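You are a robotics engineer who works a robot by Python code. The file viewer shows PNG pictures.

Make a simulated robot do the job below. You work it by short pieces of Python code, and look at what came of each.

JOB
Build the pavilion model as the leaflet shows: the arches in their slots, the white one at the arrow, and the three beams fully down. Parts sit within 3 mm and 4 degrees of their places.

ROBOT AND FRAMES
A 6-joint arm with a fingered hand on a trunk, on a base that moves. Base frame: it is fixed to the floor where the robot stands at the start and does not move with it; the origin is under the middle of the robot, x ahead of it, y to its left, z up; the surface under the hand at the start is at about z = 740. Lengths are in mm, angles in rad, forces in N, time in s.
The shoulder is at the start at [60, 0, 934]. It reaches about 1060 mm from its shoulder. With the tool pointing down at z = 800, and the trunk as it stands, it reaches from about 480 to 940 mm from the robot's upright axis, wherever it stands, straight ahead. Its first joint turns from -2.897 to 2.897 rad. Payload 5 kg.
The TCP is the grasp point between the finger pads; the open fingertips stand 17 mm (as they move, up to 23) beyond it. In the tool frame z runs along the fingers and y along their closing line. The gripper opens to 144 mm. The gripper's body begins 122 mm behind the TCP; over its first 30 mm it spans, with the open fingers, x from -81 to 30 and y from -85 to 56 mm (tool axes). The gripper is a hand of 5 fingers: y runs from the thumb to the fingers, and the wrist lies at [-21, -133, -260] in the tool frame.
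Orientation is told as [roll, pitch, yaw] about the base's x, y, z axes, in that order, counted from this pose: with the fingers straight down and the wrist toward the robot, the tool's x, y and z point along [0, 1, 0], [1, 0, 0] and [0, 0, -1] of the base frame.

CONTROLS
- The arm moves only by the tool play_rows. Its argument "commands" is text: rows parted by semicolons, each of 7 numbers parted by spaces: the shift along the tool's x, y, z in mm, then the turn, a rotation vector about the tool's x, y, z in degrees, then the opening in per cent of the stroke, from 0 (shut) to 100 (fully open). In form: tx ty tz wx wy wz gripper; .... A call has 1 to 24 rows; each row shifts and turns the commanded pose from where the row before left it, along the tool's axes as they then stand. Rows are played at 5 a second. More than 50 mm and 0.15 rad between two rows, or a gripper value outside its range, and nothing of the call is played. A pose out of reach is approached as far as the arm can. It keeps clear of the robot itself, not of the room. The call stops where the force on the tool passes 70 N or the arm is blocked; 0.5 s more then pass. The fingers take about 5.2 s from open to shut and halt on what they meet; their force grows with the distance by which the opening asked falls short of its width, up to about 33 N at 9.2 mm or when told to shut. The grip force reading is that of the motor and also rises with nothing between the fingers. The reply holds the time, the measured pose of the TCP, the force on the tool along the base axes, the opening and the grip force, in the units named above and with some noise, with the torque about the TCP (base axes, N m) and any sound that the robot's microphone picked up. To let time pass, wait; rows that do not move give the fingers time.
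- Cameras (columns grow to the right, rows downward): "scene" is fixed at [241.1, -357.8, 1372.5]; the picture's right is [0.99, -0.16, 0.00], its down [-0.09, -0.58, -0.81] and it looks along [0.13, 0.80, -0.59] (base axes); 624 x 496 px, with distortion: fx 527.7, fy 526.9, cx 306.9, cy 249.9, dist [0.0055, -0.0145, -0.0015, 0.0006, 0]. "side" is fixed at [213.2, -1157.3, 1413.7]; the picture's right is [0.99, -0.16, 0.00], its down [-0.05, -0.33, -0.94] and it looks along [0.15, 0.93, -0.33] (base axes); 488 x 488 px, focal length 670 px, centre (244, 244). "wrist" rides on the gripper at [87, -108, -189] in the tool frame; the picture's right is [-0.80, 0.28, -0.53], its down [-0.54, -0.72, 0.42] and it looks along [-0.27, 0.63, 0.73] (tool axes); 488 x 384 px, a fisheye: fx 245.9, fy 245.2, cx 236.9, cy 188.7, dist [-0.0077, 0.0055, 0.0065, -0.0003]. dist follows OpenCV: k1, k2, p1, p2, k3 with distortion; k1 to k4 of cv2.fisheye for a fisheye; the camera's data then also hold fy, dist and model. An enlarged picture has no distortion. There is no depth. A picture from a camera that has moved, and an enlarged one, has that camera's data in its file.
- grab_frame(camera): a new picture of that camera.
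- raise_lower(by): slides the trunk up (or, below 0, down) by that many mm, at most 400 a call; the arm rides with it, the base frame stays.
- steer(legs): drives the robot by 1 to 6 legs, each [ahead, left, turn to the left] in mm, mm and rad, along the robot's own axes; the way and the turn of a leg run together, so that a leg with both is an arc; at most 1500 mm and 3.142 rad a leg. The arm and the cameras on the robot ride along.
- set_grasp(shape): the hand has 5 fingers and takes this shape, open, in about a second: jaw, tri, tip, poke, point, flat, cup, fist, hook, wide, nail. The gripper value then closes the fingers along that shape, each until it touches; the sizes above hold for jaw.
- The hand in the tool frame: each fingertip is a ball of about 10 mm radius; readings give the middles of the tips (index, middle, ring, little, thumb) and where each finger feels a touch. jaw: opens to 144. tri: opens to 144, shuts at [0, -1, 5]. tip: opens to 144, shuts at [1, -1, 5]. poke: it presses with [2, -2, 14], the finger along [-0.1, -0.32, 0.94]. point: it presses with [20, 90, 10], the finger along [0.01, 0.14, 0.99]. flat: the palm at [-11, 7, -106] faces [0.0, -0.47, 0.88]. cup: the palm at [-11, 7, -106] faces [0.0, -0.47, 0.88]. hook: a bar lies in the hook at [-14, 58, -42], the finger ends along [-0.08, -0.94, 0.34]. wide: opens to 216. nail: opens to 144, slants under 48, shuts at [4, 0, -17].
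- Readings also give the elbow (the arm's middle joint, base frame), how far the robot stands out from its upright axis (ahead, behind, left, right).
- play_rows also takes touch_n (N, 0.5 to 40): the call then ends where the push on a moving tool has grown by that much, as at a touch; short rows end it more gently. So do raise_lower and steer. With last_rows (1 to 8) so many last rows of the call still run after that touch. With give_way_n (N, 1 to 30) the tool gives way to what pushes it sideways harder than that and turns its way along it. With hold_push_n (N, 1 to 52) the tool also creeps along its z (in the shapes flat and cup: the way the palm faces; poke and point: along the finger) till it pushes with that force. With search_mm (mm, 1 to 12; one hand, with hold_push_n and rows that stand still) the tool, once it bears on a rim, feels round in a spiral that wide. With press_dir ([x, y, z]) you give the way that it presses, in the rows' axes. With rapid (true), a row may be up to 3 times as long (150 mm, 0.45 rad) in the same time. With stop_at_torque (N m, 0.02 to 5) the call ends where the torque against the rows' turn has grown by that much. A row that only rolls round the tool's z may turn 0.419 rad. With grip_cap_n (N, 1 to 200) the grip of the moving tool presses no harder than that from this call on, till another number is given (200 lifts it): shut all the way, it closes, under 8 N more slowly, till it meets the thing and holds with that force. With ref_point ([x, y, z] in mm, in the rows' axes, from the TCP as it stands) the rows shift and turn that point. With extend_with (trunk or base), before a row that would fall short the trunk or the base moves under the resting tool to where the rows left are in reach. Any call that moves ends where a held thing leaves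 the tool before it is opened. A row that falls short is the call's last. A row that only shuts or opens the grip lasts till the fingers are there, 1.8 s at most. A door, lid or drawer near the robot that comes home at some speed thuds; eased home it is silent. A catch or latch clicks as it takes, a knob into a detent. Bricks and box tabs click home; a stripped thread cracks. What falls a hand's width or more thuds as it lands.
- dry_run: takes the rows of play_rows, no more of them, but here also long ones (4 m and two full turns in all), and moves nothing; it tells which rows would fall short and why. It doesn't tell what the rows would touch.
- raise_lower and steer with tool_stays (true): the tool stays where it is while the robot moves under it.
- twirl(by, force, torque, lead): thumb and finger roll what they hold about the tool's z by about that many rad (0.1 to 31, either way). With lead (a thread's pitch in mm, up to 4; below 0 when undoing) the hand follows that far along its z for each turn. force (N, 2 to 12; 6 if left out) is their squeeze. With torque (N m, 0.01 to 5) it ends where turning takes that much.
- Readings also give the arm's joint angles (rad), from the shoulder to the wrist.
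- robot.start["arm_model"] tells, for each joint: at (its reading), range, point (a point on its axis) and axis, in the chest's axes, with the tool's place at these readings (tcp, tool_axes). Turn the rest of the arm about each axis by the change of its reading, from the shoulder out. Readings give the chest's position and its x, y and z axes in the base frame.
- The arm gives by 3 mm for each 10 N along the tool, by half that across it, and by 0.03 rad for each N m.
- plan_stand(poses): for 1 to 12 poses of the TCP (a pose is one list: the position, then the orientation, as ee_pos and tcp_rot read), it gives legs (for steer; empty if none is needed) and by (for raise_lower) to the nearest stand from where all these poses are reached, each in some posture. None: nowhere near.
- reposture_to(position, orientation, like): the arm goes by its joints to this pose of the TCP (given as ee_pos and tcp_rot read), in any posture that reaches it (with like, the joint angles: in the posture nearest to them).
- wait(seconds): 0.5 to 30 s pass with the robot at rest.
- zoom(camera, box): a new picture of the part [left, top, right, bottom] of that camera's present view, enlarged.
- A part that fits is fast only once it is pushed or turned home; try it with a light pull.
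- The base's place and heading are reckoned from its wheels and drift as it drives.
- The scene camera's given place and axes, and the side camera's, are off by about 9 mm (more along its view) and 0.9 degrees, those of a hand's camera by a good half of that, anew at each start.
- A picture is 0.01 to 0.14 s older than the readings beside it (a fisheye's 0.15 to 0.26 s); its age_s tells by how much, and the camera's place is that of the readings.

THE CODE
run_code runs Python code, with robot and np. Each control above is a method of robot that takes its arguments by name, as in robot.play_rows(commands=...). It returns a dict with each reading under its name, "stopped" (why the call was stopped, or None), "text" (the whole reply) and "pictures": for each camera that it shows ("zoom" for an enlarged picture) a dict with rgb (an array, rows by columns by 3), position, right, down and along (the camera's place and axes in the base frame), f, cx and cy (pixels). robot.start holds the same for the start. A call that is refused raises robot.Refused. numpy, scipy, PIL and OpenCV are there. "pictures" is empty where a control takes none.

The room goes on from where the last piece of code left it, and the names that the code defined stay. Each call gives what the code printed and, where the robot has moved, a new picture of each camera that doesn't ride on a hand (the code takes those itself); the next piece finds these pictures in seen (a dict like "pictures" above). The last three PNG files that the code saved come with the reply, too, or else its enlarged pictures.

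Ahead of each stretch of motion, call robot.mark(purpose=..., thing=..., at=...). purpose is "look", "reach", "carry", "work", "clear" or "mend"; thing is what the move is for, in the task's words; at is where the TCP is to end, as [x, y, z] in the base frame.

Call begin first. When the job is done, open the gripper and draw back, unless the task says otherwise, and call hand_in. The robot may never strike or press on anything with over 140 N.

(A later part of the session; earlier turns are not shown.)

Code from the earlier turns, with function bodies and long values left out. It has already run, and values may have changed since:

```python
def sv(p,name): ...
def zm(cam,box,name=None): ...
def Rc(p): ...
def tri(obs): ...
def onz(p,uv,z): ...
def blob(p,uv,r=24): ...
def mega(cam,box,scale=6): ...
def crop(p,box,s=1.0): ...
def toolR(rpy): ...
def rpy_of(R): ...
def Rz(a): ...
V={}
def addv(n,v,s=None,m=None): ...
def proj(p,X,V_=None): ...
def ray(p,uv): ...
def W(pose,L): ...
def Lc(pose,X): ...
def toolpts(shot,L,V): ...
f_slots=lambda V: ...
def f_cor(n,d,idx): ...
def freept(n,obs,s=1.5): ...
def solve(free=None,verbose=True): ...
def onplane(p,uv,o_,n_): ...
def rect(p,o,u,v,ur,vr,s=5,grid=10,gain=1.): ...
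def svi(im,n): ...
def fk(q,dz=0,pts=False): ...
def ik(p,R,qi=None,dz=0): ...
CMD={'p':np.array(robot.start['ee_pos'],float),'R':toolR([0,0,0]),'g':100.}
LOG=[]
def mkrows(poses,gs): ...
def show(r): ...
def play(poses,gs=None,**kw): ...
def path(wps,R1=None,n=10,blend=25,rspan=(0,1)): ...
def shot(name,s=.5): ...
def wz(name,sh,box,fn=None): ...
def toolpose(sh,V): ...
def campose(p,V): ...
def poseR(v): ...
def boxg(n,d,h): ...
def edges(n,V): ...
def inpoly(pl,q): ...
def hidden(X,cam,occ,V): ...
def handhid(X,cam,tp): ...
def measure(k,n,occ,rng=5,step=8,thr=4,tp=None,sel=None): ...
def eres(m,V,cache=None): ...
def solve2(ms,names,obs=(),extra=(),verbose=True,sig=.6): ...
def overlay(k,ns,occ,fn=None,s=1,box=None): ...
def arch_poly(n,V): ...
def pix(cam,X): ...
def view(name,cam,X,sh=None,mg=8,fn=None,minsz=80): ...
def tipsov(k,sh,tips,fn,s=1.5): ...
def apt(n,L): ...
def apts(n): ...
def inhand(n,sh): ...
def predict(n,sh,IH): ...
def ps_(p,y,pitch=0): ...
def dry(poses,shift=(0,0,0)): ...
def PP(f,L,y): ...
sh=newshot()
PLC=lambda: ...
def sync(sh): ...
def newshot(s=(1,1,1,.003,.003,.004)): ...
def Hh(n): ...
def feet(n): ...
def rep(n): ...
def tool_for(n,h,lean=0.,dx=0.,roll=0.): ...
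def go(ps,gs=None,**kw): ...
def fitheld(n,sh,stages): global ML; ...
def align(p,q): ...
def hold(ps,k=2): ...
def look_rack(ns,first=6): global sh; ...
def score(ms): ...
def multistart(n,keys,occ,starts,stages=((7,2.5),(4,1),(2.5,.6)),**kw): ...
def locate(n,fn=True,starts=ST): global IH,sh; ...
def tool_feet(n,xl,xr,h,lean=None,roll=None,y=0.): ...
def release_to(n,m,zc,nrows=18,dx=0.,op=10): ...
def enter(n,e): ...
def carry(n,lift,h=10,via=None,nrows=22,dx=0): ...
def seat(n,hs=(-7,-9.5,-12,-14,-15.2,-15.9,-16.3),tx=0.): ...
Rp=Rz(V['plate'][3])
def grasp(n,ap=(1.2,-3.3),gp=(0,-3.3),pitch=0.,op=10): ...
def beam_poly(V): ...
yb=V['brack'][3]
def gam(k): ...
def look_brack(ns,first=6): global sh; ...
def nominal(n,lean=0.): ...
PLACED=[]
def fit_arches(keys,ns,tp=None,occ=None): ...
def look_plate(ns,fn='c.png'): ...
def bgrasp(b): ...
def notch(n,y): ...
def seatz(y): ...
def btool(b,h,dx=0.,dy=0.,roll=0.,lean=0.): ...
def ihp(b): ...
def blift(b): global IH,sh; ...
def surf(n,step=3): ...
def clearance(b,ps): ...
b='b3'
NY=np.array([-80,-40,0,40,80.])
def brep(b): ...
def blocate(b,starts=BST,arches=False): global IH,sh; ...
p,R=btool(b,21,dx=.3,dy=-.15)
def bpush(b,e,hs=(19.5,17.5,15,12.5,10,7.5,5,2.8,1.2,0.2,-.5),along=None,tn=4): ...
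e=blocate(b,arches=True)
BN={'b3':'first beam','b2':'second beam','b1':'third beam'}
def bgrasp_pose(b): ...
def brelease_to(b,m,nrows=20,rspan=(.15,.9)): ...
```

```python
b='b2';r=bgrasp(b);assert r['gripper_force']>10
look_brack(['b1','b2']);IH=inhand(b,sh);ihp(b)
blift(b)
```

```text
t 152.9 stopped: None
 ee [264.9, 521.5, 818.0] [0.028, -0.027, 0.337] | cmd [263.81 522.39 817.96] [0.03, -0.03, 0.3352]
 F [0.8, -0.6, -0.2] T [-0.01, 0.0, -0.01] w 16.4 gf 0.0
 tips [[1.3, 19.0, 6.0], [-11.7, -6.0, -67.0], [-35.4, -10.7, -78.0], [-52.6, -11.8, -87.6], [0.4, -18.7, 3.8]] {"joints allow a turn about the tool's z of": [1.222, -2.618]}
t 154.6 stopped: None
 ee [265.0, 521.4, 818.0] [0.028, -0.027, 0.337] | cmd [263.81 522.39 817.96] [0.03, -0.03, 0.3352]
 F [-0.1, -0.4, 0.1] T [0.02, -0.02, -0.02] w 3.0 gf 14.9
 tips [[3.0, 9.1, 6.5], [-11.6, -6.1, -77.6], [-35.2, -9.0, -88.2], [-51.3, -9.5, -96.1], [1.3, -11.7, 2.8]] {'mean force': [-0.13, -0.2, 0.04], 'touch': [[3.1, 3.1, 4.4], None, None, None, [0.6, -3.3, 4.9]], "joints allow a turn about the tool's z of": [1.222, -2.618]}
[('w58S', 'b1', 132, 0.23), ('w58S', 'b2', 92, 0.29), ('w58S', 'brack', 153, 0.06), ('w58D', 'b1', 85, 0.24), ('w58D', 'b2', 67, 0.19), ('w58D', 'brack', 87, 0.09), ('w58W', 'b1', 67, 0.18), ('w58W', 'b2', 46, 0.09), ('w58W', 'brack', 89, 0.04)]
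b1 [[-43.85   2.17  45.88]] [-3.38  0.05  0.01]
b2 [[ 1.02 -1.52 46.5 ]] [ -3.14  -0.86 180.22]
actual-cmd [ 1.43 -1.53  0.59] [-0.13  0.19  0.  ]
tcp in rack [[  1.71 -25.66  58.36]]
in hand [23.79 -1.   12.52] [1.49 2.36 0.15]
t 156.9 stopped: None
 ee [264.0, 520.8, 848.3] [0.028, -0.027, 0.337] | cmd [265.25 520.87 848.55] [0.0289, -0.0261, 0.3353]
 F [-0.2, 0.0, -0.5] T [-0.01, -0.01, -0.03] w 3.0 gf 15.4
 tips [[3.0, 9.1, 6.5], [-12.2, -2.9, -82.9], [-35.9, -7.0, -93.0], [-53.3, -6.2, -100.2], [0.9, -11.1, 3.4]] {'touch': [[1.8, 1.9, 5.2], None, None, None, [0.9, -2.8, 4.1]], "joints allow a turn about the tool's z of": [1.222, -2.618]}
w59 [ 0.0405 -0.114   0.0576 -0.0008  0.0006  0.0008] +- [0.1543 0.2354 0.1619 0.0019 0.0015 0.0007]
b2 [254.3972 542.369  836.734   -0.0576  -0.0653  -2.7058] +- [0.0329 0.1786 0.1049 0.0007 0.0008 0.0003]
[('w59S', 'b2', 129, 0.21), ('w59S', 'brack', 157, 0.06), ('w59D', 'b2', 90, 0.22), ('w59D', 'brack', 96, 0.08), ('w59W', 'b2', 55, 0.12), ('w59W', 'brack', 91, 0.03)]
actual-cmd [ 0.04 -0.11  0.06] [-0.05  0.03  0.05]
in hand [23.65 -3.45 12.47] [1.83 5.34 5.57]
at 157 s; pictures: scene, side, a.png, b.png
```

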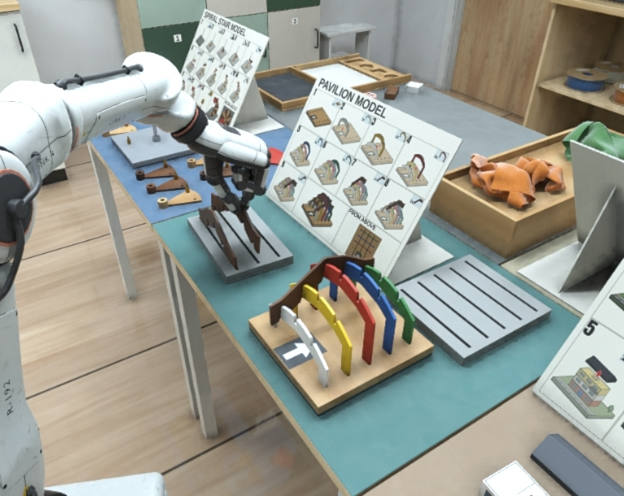

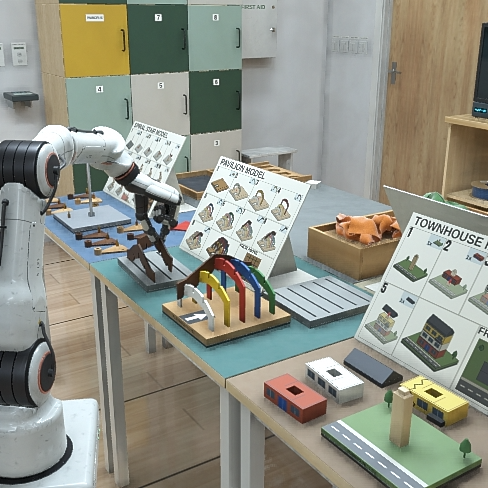

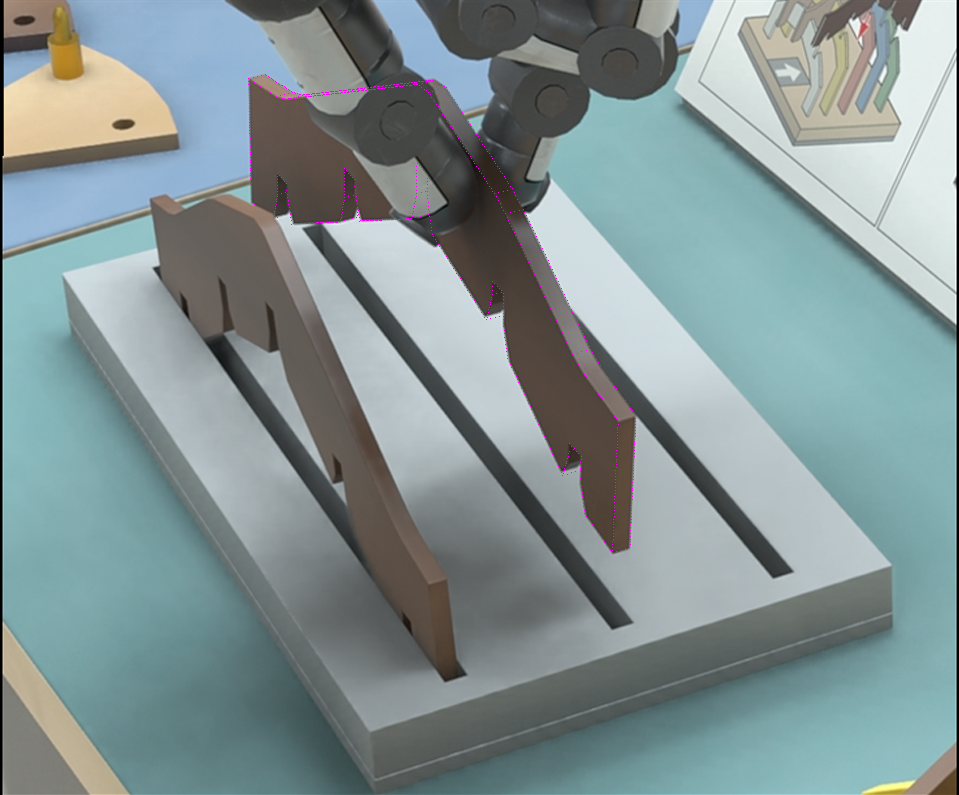

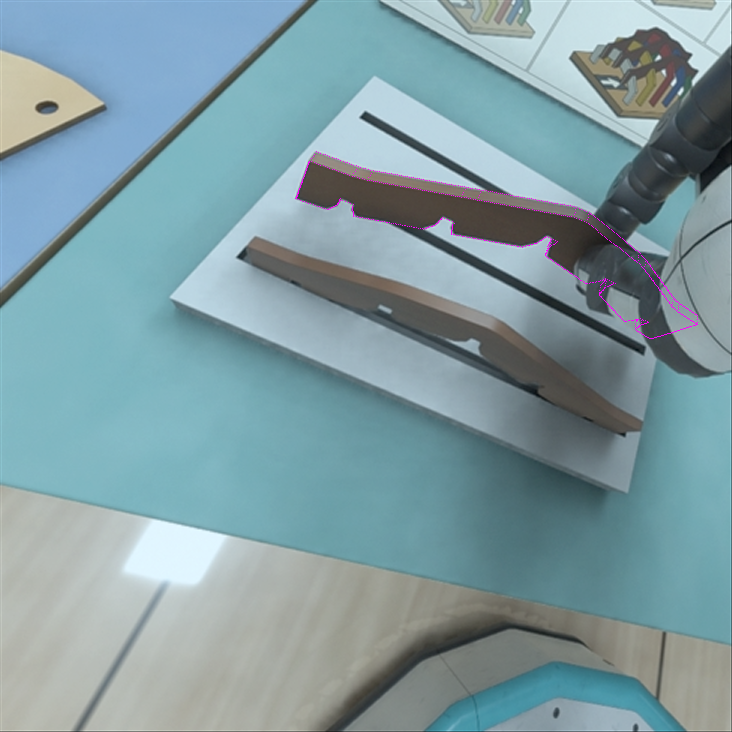

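```python
p,R=btool(b,43,dx=0)
z=V['plate'][2]+205
ps=path([np.r_[CMD['p'][:2],z-25],np.r_[p[:2],z],p],R,n=21,blend=50,rspan=(.2,.8))
print(clearance(b,ps),dry(ps),rpy_of(R));print(dry(ps[::2]+[btool(b,0)]))
assert clearance(b,ps).min()>9
r=go(hold(ps,3))
e=blocate(b)
```

```text
[23. 24. 29. 41. 56. 61. 54. 48. 54. 71. 62. 58. 53. 46. 40. 40. 45. 36. 23. 15. 12.] every row is in reach [-0.02 -0.1   1.88]
every row is in reach
Traceback (most recent call last):
  File "code75", line 7, in <module>
    r=go(hold(ps,3))
  File "code30", line 25, in go
    return play(ps,gs,**kw)
  File "code15", line 17, in play
    s,p,R=mkrows(poses,gs);r=robot.play_rows(commands=s,**kw)
                             ~~~~~~~~~~~~~~~^^^^^^^^^^^^^^^^^
Refused: row 7 steps farther than a row can; nothing moved
at 157 s; pictures: scene, side
```

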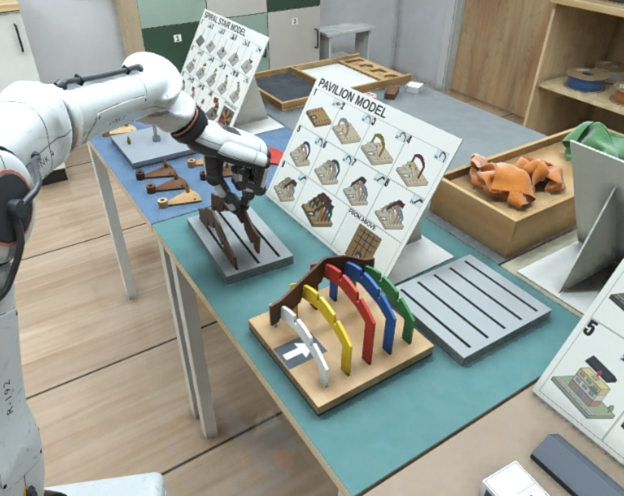

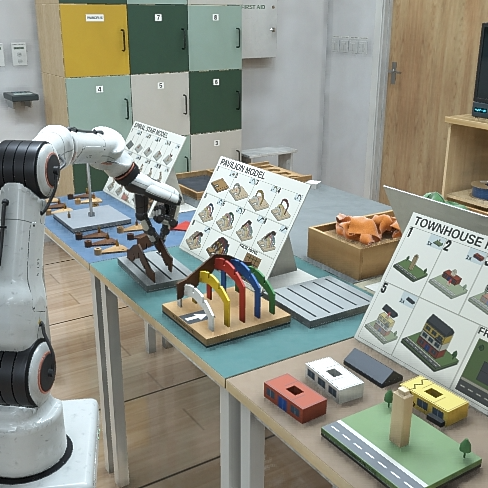

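```python
ps=path([np.r_[CMD['p'][:2],z-25],np.r_[p[:2],z],p],R,n=22,blend=50,rspan=(.16,.85))
print(clearance(b,ps),dry(ps))
assert clearance(b,ps).min()>9
r=go(hold(ps,2))
e=blocate(b)
```

```text
[23. 23. 29. 39. 53. 58. 55. 48. 50. 66. 65. 59. 55. 46. 40. 37. 41. 44. 35. 22. 15. 12.] every row is in reach
t 161.8 stopped: None
 ee [420.8, 245.4, 928.4] [-0.027, -0.101, 1.882] | cmd [422.33 243.27 929.62] [-0.0228, -0.0959, 1.8831]
 F [-0.4, 0.0, 0.0] T [0.02, -0.01, -0.02] w 2.7 gf 14.7
 tips [[3.0, 9.1, 6.5], [-12.2, -2.9, -82.9], [-36.0, -6.4, -92.8], [-53.3, -6.2, -100.2], [0.9, -11.1, 3.4]] {'mean force': [0.39, -0.28, -0.01], 'touch': [[2.7, 2.0, 5.3], None, None, None, [2.2, -3.3, 4.2]], "joints allow a turn about the tool's z of": [3.491, -0.524]}
w60 [-0.8221  0.589  -0.8971  0.0033 -0.0022 -0.0026] +- [0.0785 0.1209 0.1475 0.0008 0.0006 0.0005]
b2 [398.8695 234.5342 915.9644   0.0084  -0.0015  -1.2077] +- [0.0291 0.0612 0.0409 0.0004 0.0006 0.0004]
[('w60S', 'b2', 261, 0.26), ('w60D', 'b2', 192, 0.35), ('w60W', 'b2', 69, 0.1), ('w60W', 'white', 30, 0.2), ('w60W', 'green', 20, 0.19), ('w60W', 'yellow', 27, 0.09), ('w60W', 'blue', 30, 0.18), ('w60W', 'red', 32, 0.17), ('w60W', 'plate', 59, 0.1)]
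actual-cmd [-0.82  0.59 -0.9 ] [ 0.19 -0.13 -0.15]
in hand [24.72 -3.21 11.87] [1.31 5.63 3.2 ]
b2 origin [-1.54  1.24 42.62] rpy [ 0.48 -0.09 -2.51]
 along [-0.92 -1.37 -1.49 -1.33 -1.2 ] across [ 4.98  2.84  1.16 -0.3  -1.85] up [42.15 42.53 42.62 42.82 43.1 ]
at 162 s; pictures: scene, side, a.png, b.png
```

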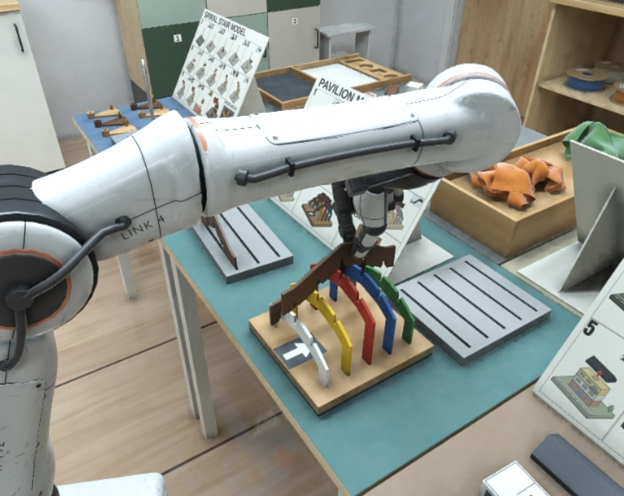

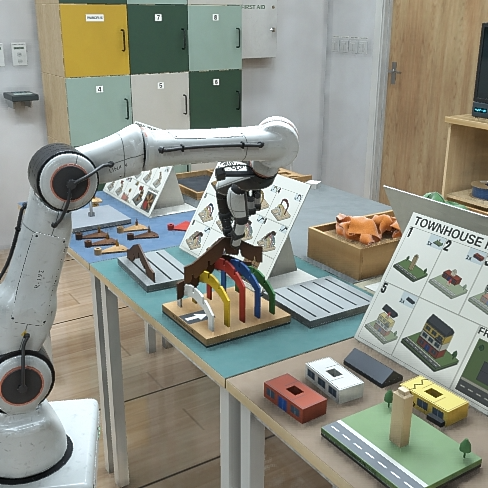

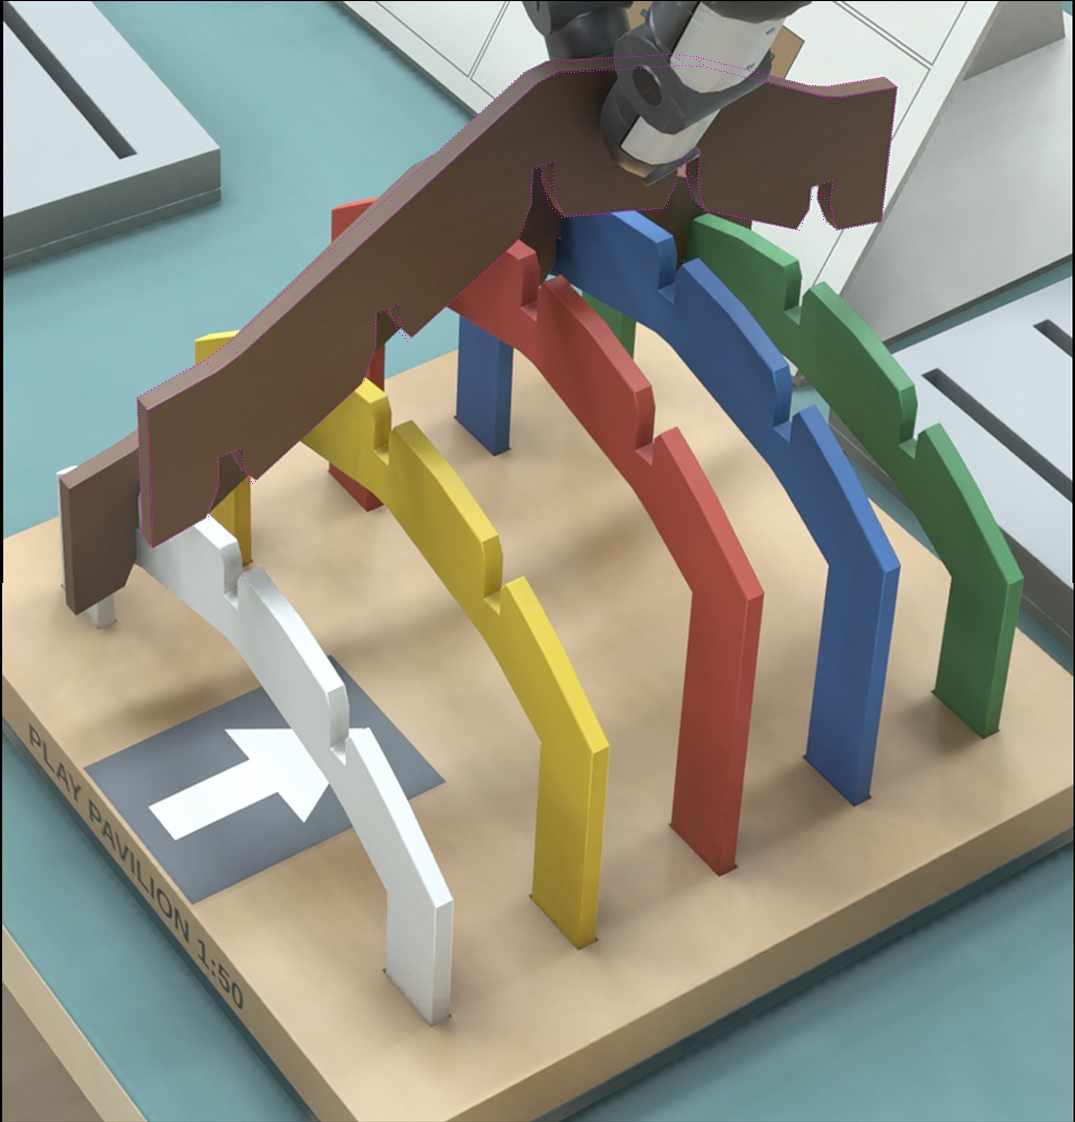

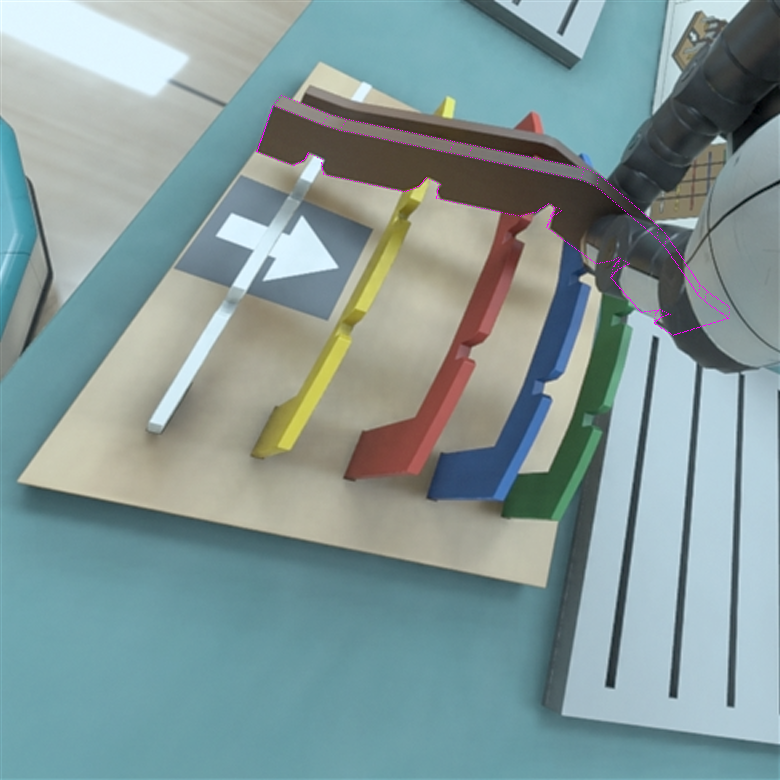

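```python
p,R=btool(b,21,dx=-.1,dy=-.15)
r=go(hold(path([p+[0,0,16],p],R,n=7,blend=6,rspan=(0,.45)),3),touch_n=3)
e=blocate(b,arches=True)
```

```text
t 164.0 stopped: None
 ee [422.1, 243.9, 906.8] [-0.02, -0.102, 1.929] | cmd [423.06 244.16 906.9 ] [-0.0174, -0.0994, 1.9238]
 F [-0.2, -0.7, -0.9] T [0.02, 0.0, 0.02] w 2.7 gf 15.2
 tips [[3.0, 9.1, 6.5], [-12.2, -2.9, -82.9], [-36.0, -6.4, -92.8], [-53.3, -6.2, -100.2], [0.9, -11.1, 3.4]] {'mean force': [-0.22, -0.13, 0.0], 'touch': [[2.1, 2.6, 5.1], None, None, None, [1.7, -3.1, 2.6]], "joints allow a turn about the tool's z of": [3.491, -0.524]}
w61 [-0.051  -1.0614 -0.2096  0.0004 -0.0011  0.0026] +- [0.0638 0.1134 0.1422 0.0009 0.0006 0.0005]
b2 [400.9637 232.8476 894.2005  -0.0005  -0.0002  -1.1608] +- [0.0275 0.0594 0.0434 0.0005 0.0006 0.0004]
[('w61S', 'b2', 251, 0.24), ('w61D', 'b2', 176, 0.29), ('w61W', 'b2', 68, 0.17), ('w61W', 'white', 30, 0.13), ('w61W', 'green', 21, 0.18), ('w61W', 'yellow', 30, 0.07), ('w61W', 'blue', 29, 0.21), ('w61W', 'red', 35, 0.1), ('w61W', 'plate', 58, 0.1)]
actual-cmd [-0.05 -1.06 -0.21] [ 0.02 -0.07  0.15]
in hand [24.46 -3.16 11.78] [1.41 5.64 3.23]
b2 origin [-0.28 -1.14 21.01] rpy [-0.03 -0.01  0.17]
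 along [ 0.01 -0.17 -0.15  0.1   0.09] across [-1.1  -1.37 -1.31 -0.83 -0.39] up [21.16 21.14 21.01 20.71 20.52]
at 164 s; pictures: scene, side, a.png, b.png
```

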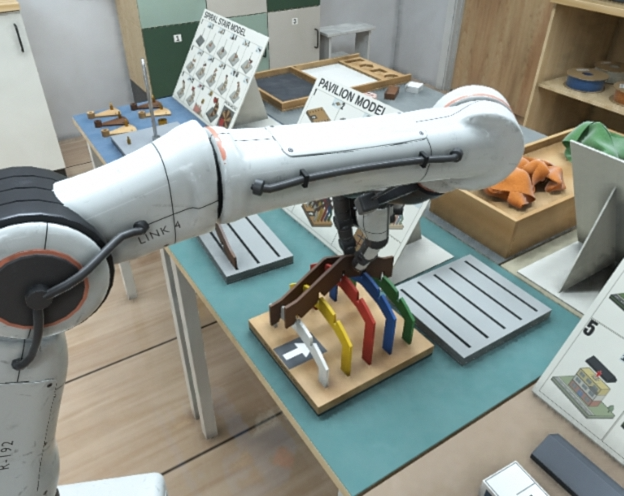

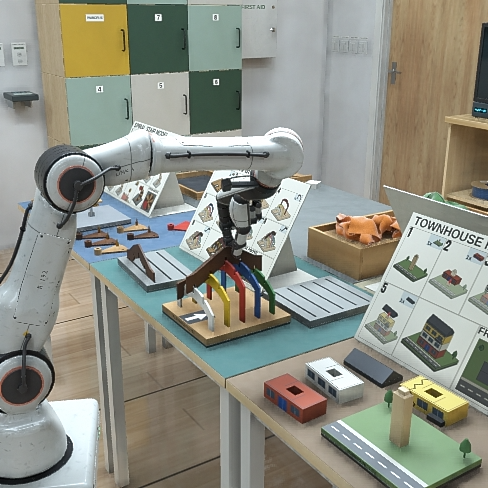

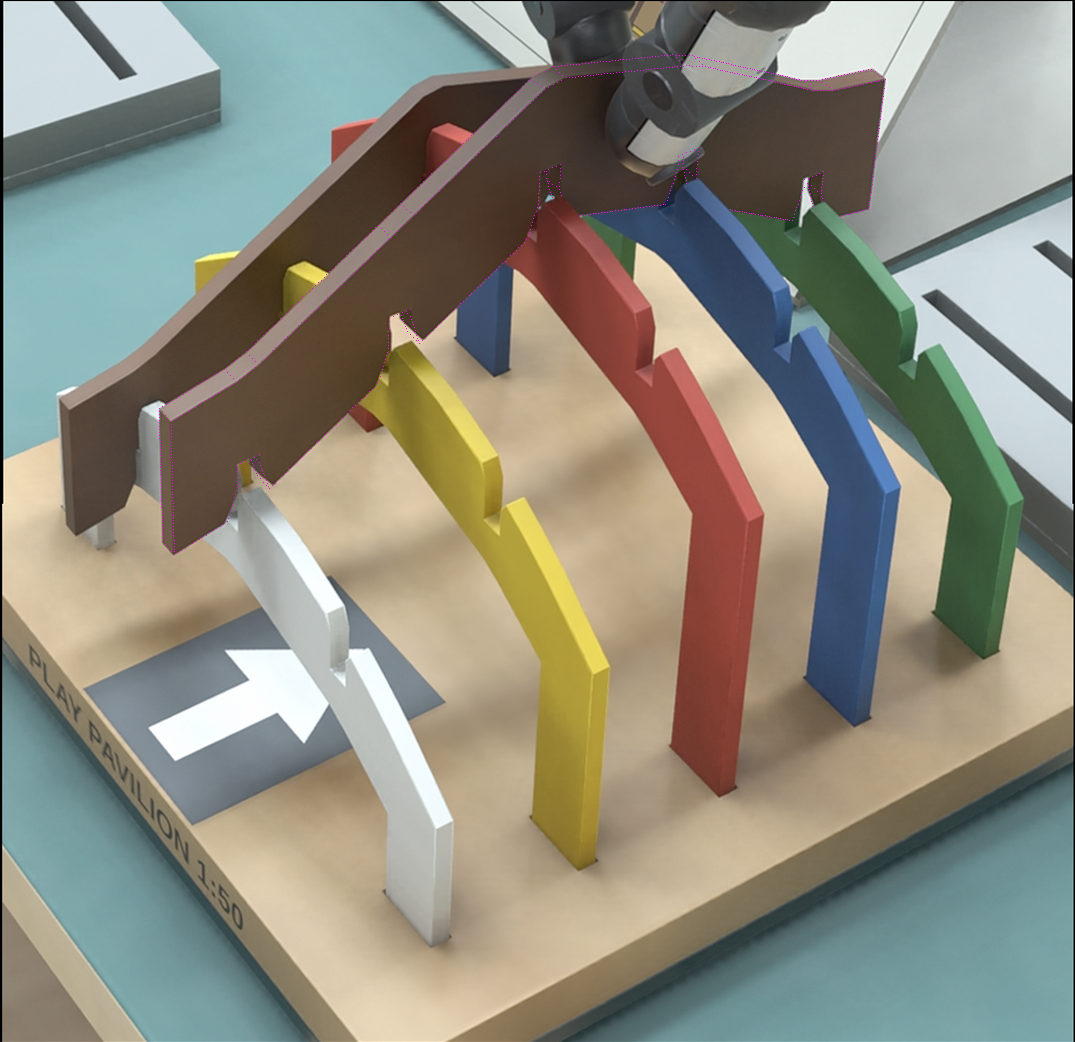

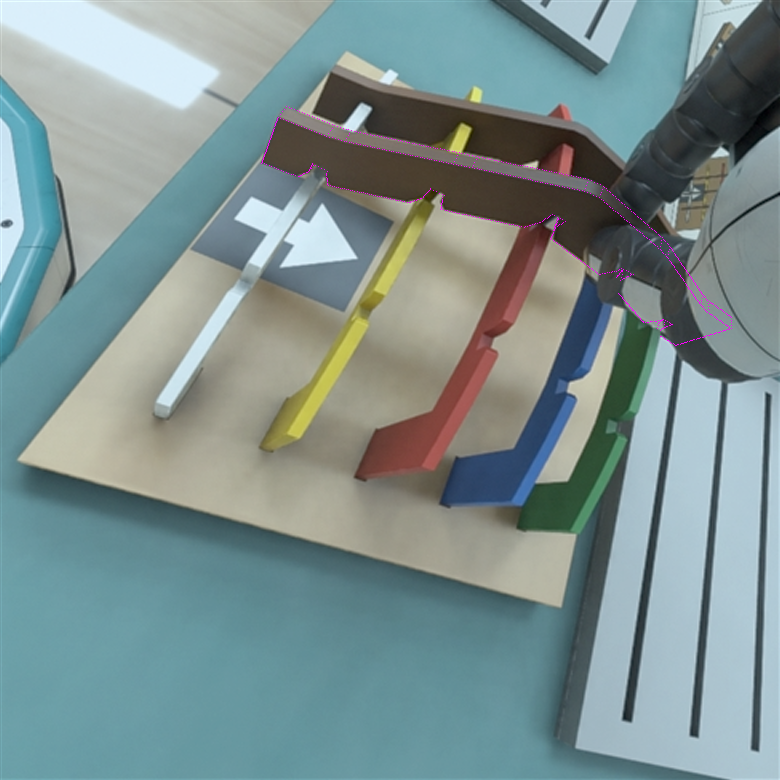

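```python
r=bpush(b,e,hs=(19.5,17.5,15,12.5,10,7.5,5,2.8,1.2,0.1,-.7));e=blocate(b,arches=True)
```

```text
t 166.8 stopped: None
 ee [422.6, 247.5, 886.5] [-0.02, -0.1, 1.929] | cmd [422.68 243.94 885.08] [-0.0187, -0.0994, 1.9226]
 F [0.6, -1.8, 2.7] T [0.0, -0.03, 0.02] w 2.7 gf 14.6
 tips [[3.0, 9.1, 6.5], [-12.2, -2.9, -82.9], [-36.0, -6.4, -92.8], [-53.3, -6.2, -100.2], [0.8, -12.3, 3.3]] {'mean force': [0.53, -2.1, 2.51], 'touch': [[2.1, 2.0, 5.5], None, None, None, [2.0, -2.8, 3.7]], "joints allow a turn about the tool's z of": [3.665, -0.524]}
w62 [ 0.0616  1.125   0.9405 -0.0001 -0.0012  0.0041] +- [0.048  0.0931 0.1151 0.0009 0.0005 0.0004]
b2 [400.7909 234.5244 873.593    0.0046  -0.0093  -1.1651] +- [0.0287 0.064  0.0496 0.0006 0.0007 0.0004]
[('w62S', 'b2', 207, 0.24), ('w62D', 'b2', 141, 0.29), ('w62W', 'b2', 65, 0.12), ('w62W', 'white', 37, 0.21), ('w62W', 'green', 26, 0.18), ('w62W', 'yellow', 37, 0.16), ('w62W', 'blue', 31, 0.17), ('w62W', 'red', 46, 0.15), ('w62W', 'plate', 64, 0.09)]
actual-cmd [0.06 1.13 0.94] [-0.01 -0.07  0.24]
in hand [24.49 -3.45 11.67] [1.15 6.13 2.99]
b2 origin [0.22 0.47 0.14] rpy [ 0.27 -0.53 -0.07]
 along [ 0.07 -0.1  -0.05  0.1   0.22] across [ 0.4   0.01  0.17 -0.05  0.1 ] up [0.09 0.28 0.14 0.3  0.27]
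at 167 s; pictures: scene, side, a.png, b.png
```

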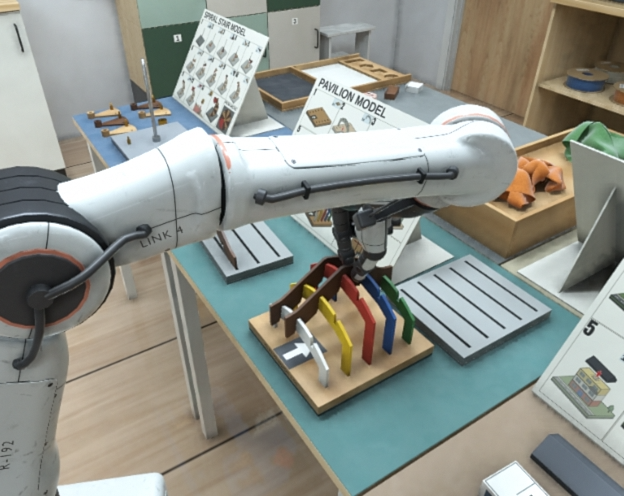

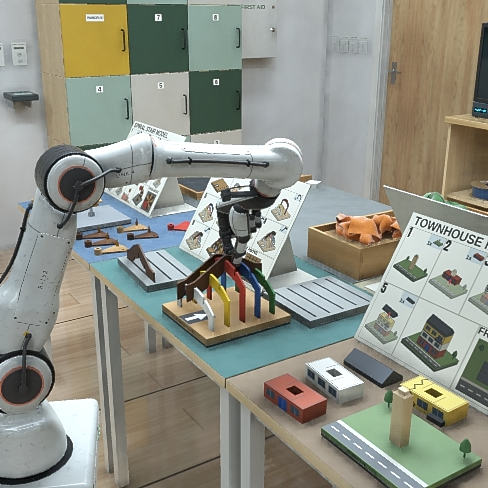

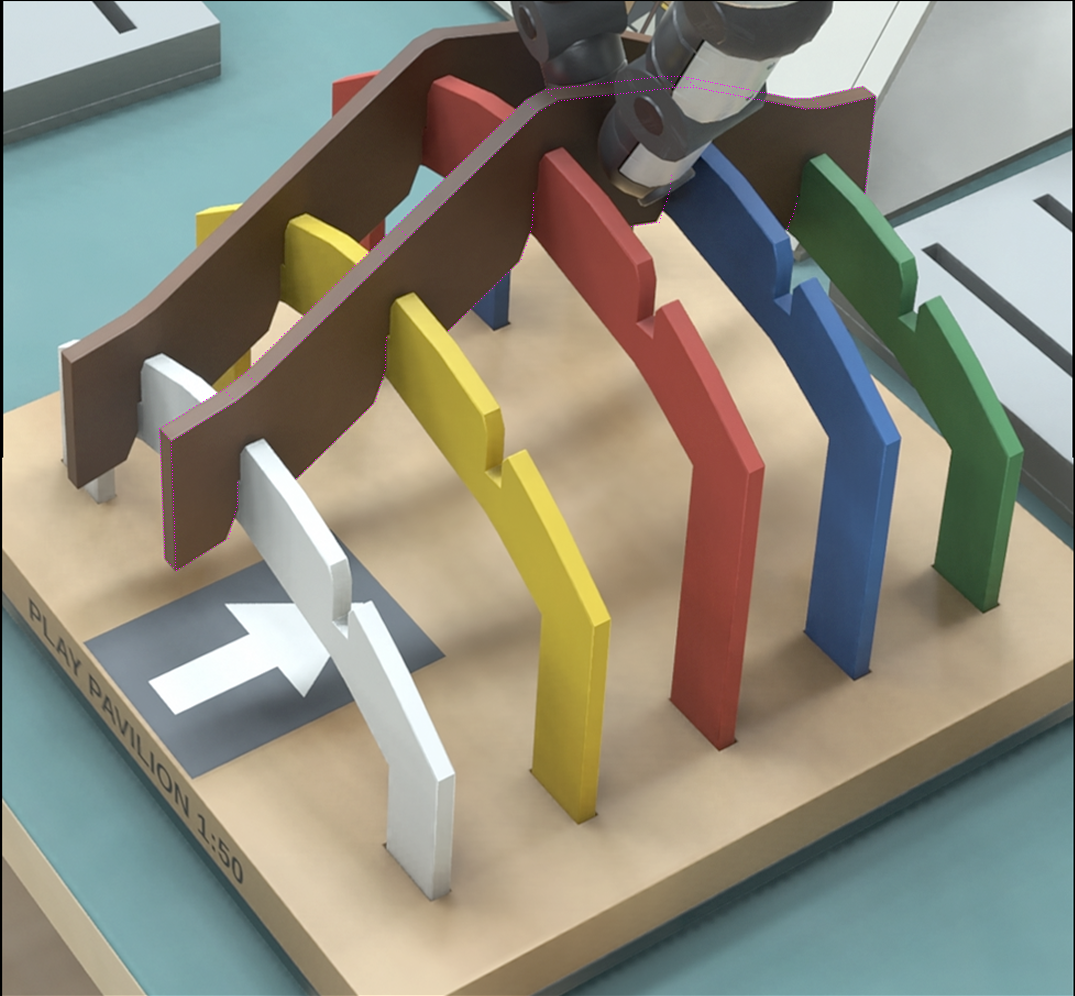

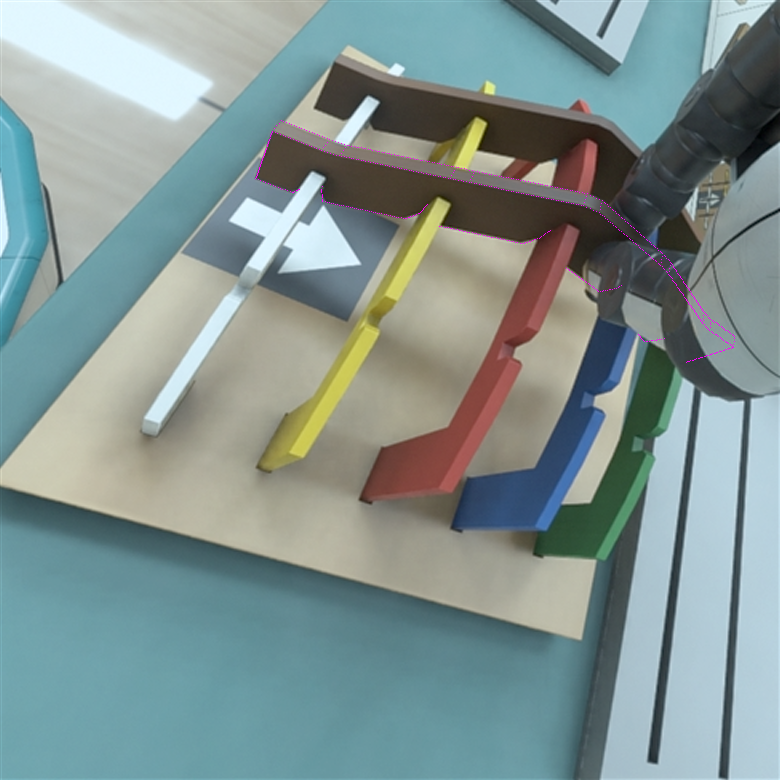

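```python
def bgrasp_pose(b): return apt(b,[0,19,15.4]),toolR([-.03,-.02,yb])
r=brelease_to('b2','b1',nrows=22,rspan=(.13,.9))
look_brack(['b1'])
```

```text
t 168.3 stopped: None
 ee [423.1, 247.6, 885.3] [-0.018, -0.102, 1.929] | cmd [422.75 245.07 886.02] [-0.0197, -0.0989, 1.9268]
 F [-0.5, 1.0, 0.7] T [0.0, 0.01, -0.02] w 16.7 gf 0.2
 tips [[0.9, 18.5, 5.4], [-11.7, -4.4, -70.0], [-35.6, -8.5, -83.1], [-52.1, -10.2, -90.5], [-0.2, -19.3, 3.9]] {'mean force': [0.12, -0.68, 0.81], "joints allow a turn about the tool's z of": [3.665, -0.524]}
t 173.3 stopped: None
 ee [207.8, 552.7, 861.8] [-0.03, -0.017, 0.333] | cmd [206.53 550.93 862.33] [-0.03, -0.02, 0.3352]
 F [0.0, -0.9, 0.0] T [0.0, 0.01, -0.02] w 16.7 gf 0.1
 tips [[0.9, 18.5, 5.4], [-12.5, -5.0, -66.9], [-34.7, -9.7, -78.9], [-50.5, -12.5, -87.7], [-0.2, -19.3, 3.9]] {'mean force': [-0.05, -0.38, -0.63], "joints allow a turn about the tool's z of": [0.873, -2.443]}
[('w63S', 'b1', 131, 0.15), ('w63S', 'brack', 189, 0.05), ('w63D', 'b1', 85, 0.17), ('w63D', 'brack', 106, 0.12), ('w63W', 'b1', 47, 0.16), ('w63W', 'brack', 99, 0.07)]
b1 [[-43.86   2.26  45.9 ]] [-3.46 -0.01  0.04]
actual-cmd [1.55 1.06 0.14] [-0.22  0.22 -0.15]
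tcp in rack [[-42.03  22.54 102.27]]
at 173 s; pictures: scene, side, a.png, b.png
```

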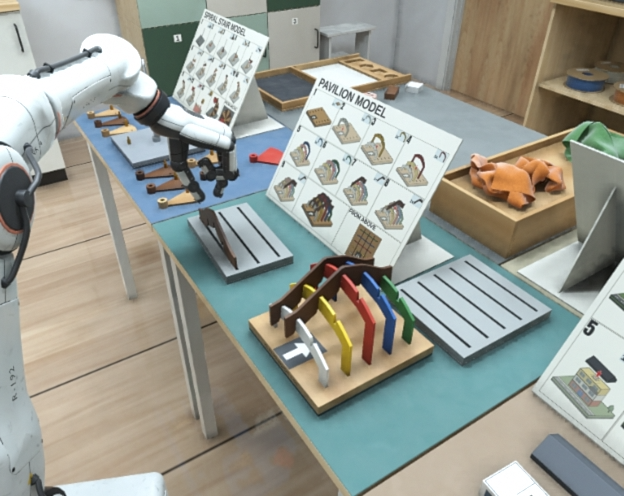

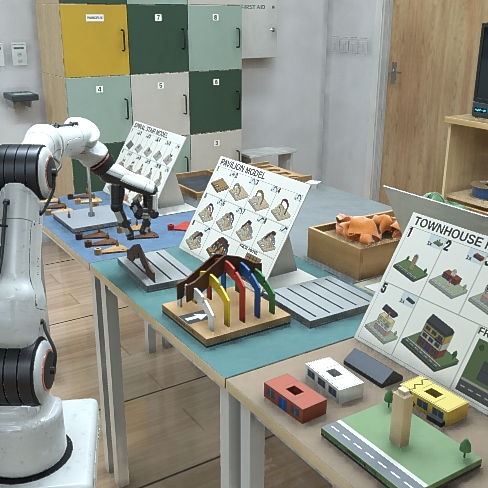

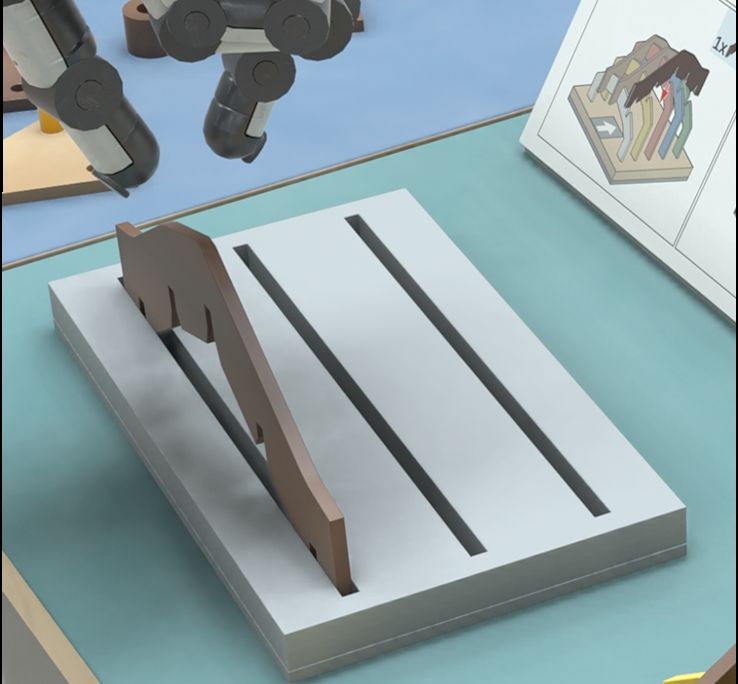

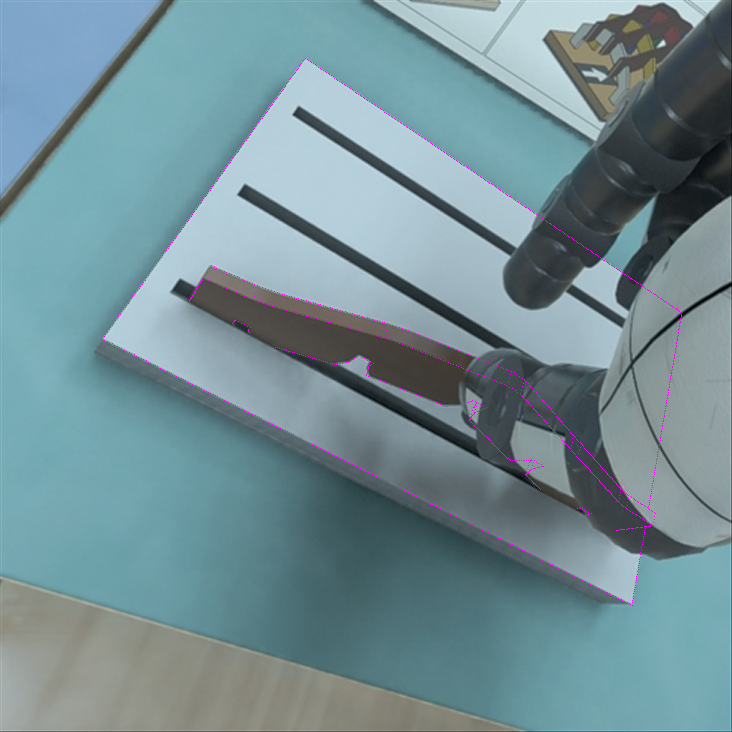

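```python
b='b1';r=bgrasp(b);assert r['gripper_force']>10
look_brack(['b1']);IH=inhand(b,sh);ihp(b);assert IH[0][2]<17.5
blift(b)
p,R=btool(b,43,dx=0)
z=V['plate'][2]+178
ps=path([np.r_[CMD['p'][:2],z-50],np.r_[W(V['plate'],[10,110,0])[0][:2],z],np.r_[p[:2],z+4],p],R,n=22,blend=30,rspan=(.1,.75))
print(clearance(b,ps),dry(ps),rpy_of(R));print(dry(ps[::2]+[btool(b,0)]))
```

```text
t 175.8 stopped: None
 ee [204.7, 552.8, 819.3] [-0.024, -0.031, 0.333] | cmd [207.04 551.22 820.32] [-0.03, -0.03, 0.3352]
 F [-0.3, 0.1, 0.8] T [-0.03, -0.02, 0.01] w 16.7 gf 0.1
 tips [[0.9, 18.5, 5.4], [-12.5, -5.0, -66.9], [-34.7, -9.7, -78.9], [-50.5, -12.5, -87.7], [-0.2, -19.3, 3.9]] {"joints allow a turn about the tool's z of": [1.047, -2.618]}
t 177.5 stopped: None
 ee [204.7, 552.8, 819.4] [-0.024, -0.031, 0.333] | cmd [207.04 551.22 820.32] [-0.03, -0.03, 0.3352]
 F [-0.4, 0.1, -0.7] T [-0.01, -0.01, -0.02] w 3.4 gf 14.7
 tips [[2.0, 8.6, 5.1], [-12.2, -5.4, -78.1], [-34.7, -9.1, -88.0], [-51.4, -10.2, -96.6], [-0.2, -11.8, 2.4]] {'mean force': [0.08, 0.05, 0.05], 'touch': [[1.7, 2.2, 5.5], None, None, None, [-0.1, -3.2, 4.0]], "joints allow a turn about the tool's z of": [1.047, -2.618]}
[('w64S', 'b1', 114, 0.17), ('w64S', 'brack', 176, 0.06), ('w64D', 'b1', 78, 0.15), ('w64D', 'brack', 106, 0.13), ('w64W', 'b1', 49, 0.15), ('w64W', 'brack', 82, 0.07)]
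b1 [[-44.7    2.88  46.53]] [-3.12 -0.72  0.09]
actual-cmd [-0.79  0.41 -0.33] [ 0.11 -0.   -0.18]
tcp in rack [[-43.88  22.8   59.79]]
in hand [-19.54  -1.16  13.79] [-1.49  1.03  0.3 ]
t 179.5 stopped: None
 ee [206.7, 551.6, 849.8] [-0.026, -0.032, 0.333] | cmd [206.25 551.62 849.99] [-0.0283, -0.0307, 0.332]
 F [-0.2, -0.1, -0.3] T [0.0, -0.02, 0.0] w 3.4 gf 15.9
 tips [[2.0, 8.6, 5.1], [-11.7, -2.8, -82.7], [-35.0, -7.0, -92.8], [-53.2, -8.4, -100.0], [-0.2, -11.8, 2.4]] {'touch': [[2.3, 2.0, 5.1], None, None, None, [1.3, -2.5, 3.5]], "joints allow a turn about the tool's z of": [1.047, -2.443]}
w65 [ 1.4787 -0.4845  0.7745  0.0019  0.0047 -0.0003] +- [0.1087 0.1951 0.1987 0.0018 0.0011 0.0008]
b1 [213.9987 532.5629 837.0236  -0.048    0.0146   0.3714] +- [0.0297 0.1401 0.0922 0.0008 0.0007 0.0003]
[('w65S', 'b1', 154, 0.16), ('w65S', 'brack', 191, 0.05), ('w65D', 'b1', 98, 0.13), ('w65D', 'brack', 112, 0.08), ('w65W', 'b1', 58, 0.11), ('w65W', 'brack', 96, 0.03)]
actual-cmd [ 1.48 -0.48  0.77] [ 0.11  0.27 -0.02]
in hand [-19.26  -0.49  14.21] [-1.26  2.31  2.34]
[164. 164. 163. 147. 125. 106.  88.  74.  65.  59.  56.  49.  42.  35.  29.  21.  16.  15.  28.  21.  13.  10.] every row is in reach [ 0.02 -0.04 -1.21]
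every row is in reach
at 180 s; pictures: scene, side, a.png, b.png
```

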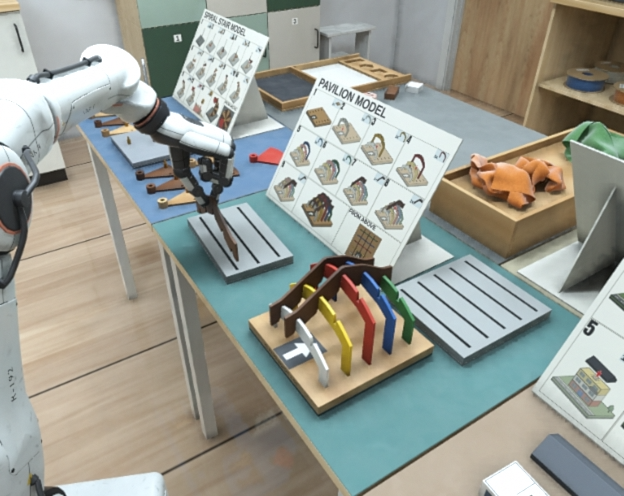

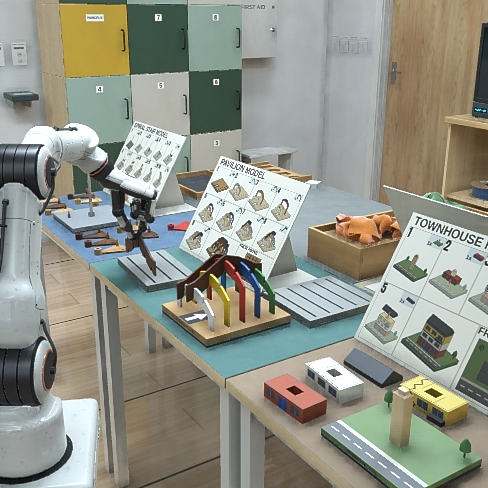

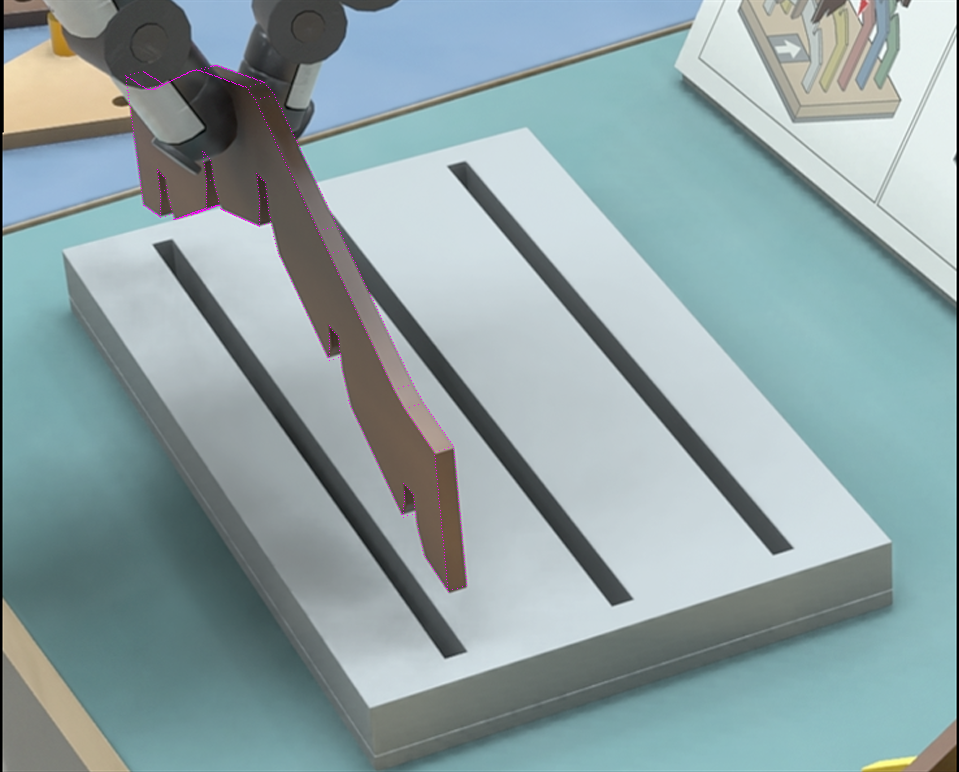

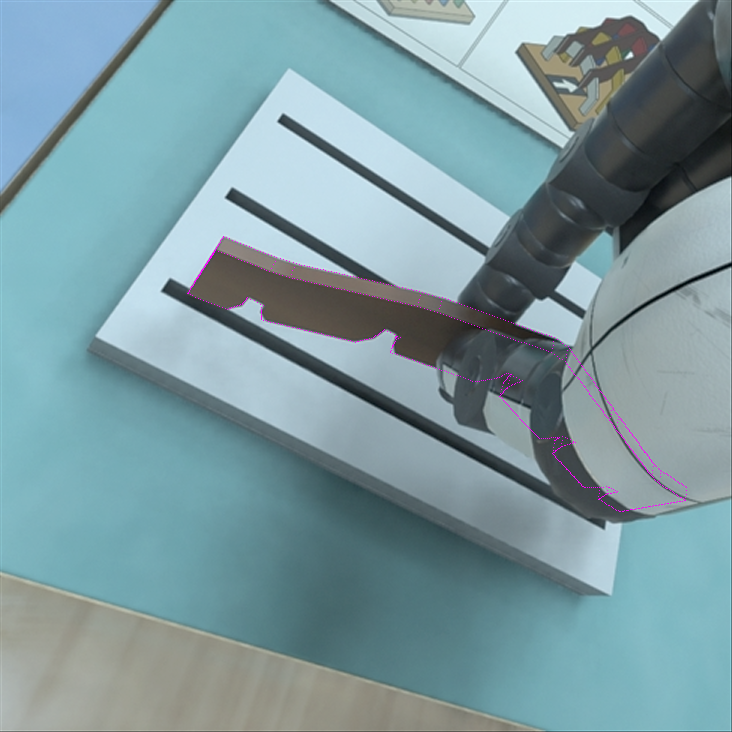

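```python
for zz in (198,192,186):
    z=V['plate'][2]+zz
    ps=path([np.r_[CMD['p'][:2],z-65],np.r_[W(V['plate'],[10,110,0])[0][:2],z-8],np.r_[p[:2],z+4],p],R,n=22,blend=30,rspan=(.1,.78))
    print(zz,clearance(b,ps),dry(ps))
    if dry(ps).startswith('every'): break
r=go(hold(ps,2))
e=blocate(b)
```

```text
198 [164. 164. 163. 149. 126. 106.  90.  76.  67.  62.  54.  47.  42.  39.  36.  36.  28.  37.  36.  22.  13.  10.] every row is in reach
t 184.7 stopped: None
 ee [434.3, 201.8, 920.4] [0.031, -0.041, -1.201] | cmd [435.82 200.44 920.79] [0.0236, -0.0394, -1.2056]
 F [-0.1, -0.4, -0.1] T [-0.01, 0.01, 0.0] w 3.5 gf 14.4
 tips [[2.0, 8.6, 5.1], [-11.7, -2.8, -82.7], [-35.3, -6.0, -92.6], [-53.2, -8.4, -100.0], [-0.2, -11.8, 2.4]] {'mean force': [0.02, -0.24, -0.25], 'touch': [[2.0, 2.3, 4.6], None, None, None, [1.1, -3.2, 3.5]], "joints allow a turn about the tool's z of": [0.349, -3.665]}
w66 [-0.9874 -1.9677  0.0877  0.0054 -0.0035  0.0026] +- [0.078  0.1308 0.1546 0.0009 0.0006 0.0005]
b1 [416.5418 191.9306 907.6326   0.0082   0.0147  -1.1551] +- [0.0266 0.0552 0.0437 0.0005 0.0006 0.0003]
[('w66S', 'b1', 237, 0.21), ('w66D', 'b1', 177, 0.4), ('w66W', 'b1', 44, 0.23), ('w66W', 'white', 22, 0.16), ('w66W', 'green', 35, 0.12), ('w66W', 'yellow', 31, 0.24), ('w66W', 'blue', 41, 0.13), ('w66W', 'red', 43, 0.2), ('w66W', 'plate', 57, 0.17)]
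actual-cmd [-0.99 -1.97  0.09] [ 0.31 -0.2   0.15]
in hand [-19.8   -0.94  12.66] [-1.08  2.96  2.68]
b1 origin [-2.17 -0.88 44.51] rpy [0.47 0.84 0.5 ]
 along [-2.13 -2.37 -2.39 -2.28 -2.01] across [-0.6  -1.15 -1.18 -0.72  0.39] up [44.27 44.49 44.51 44.85 45.01]
at 185 s; pictures: scene, side, a.png, b.png
```

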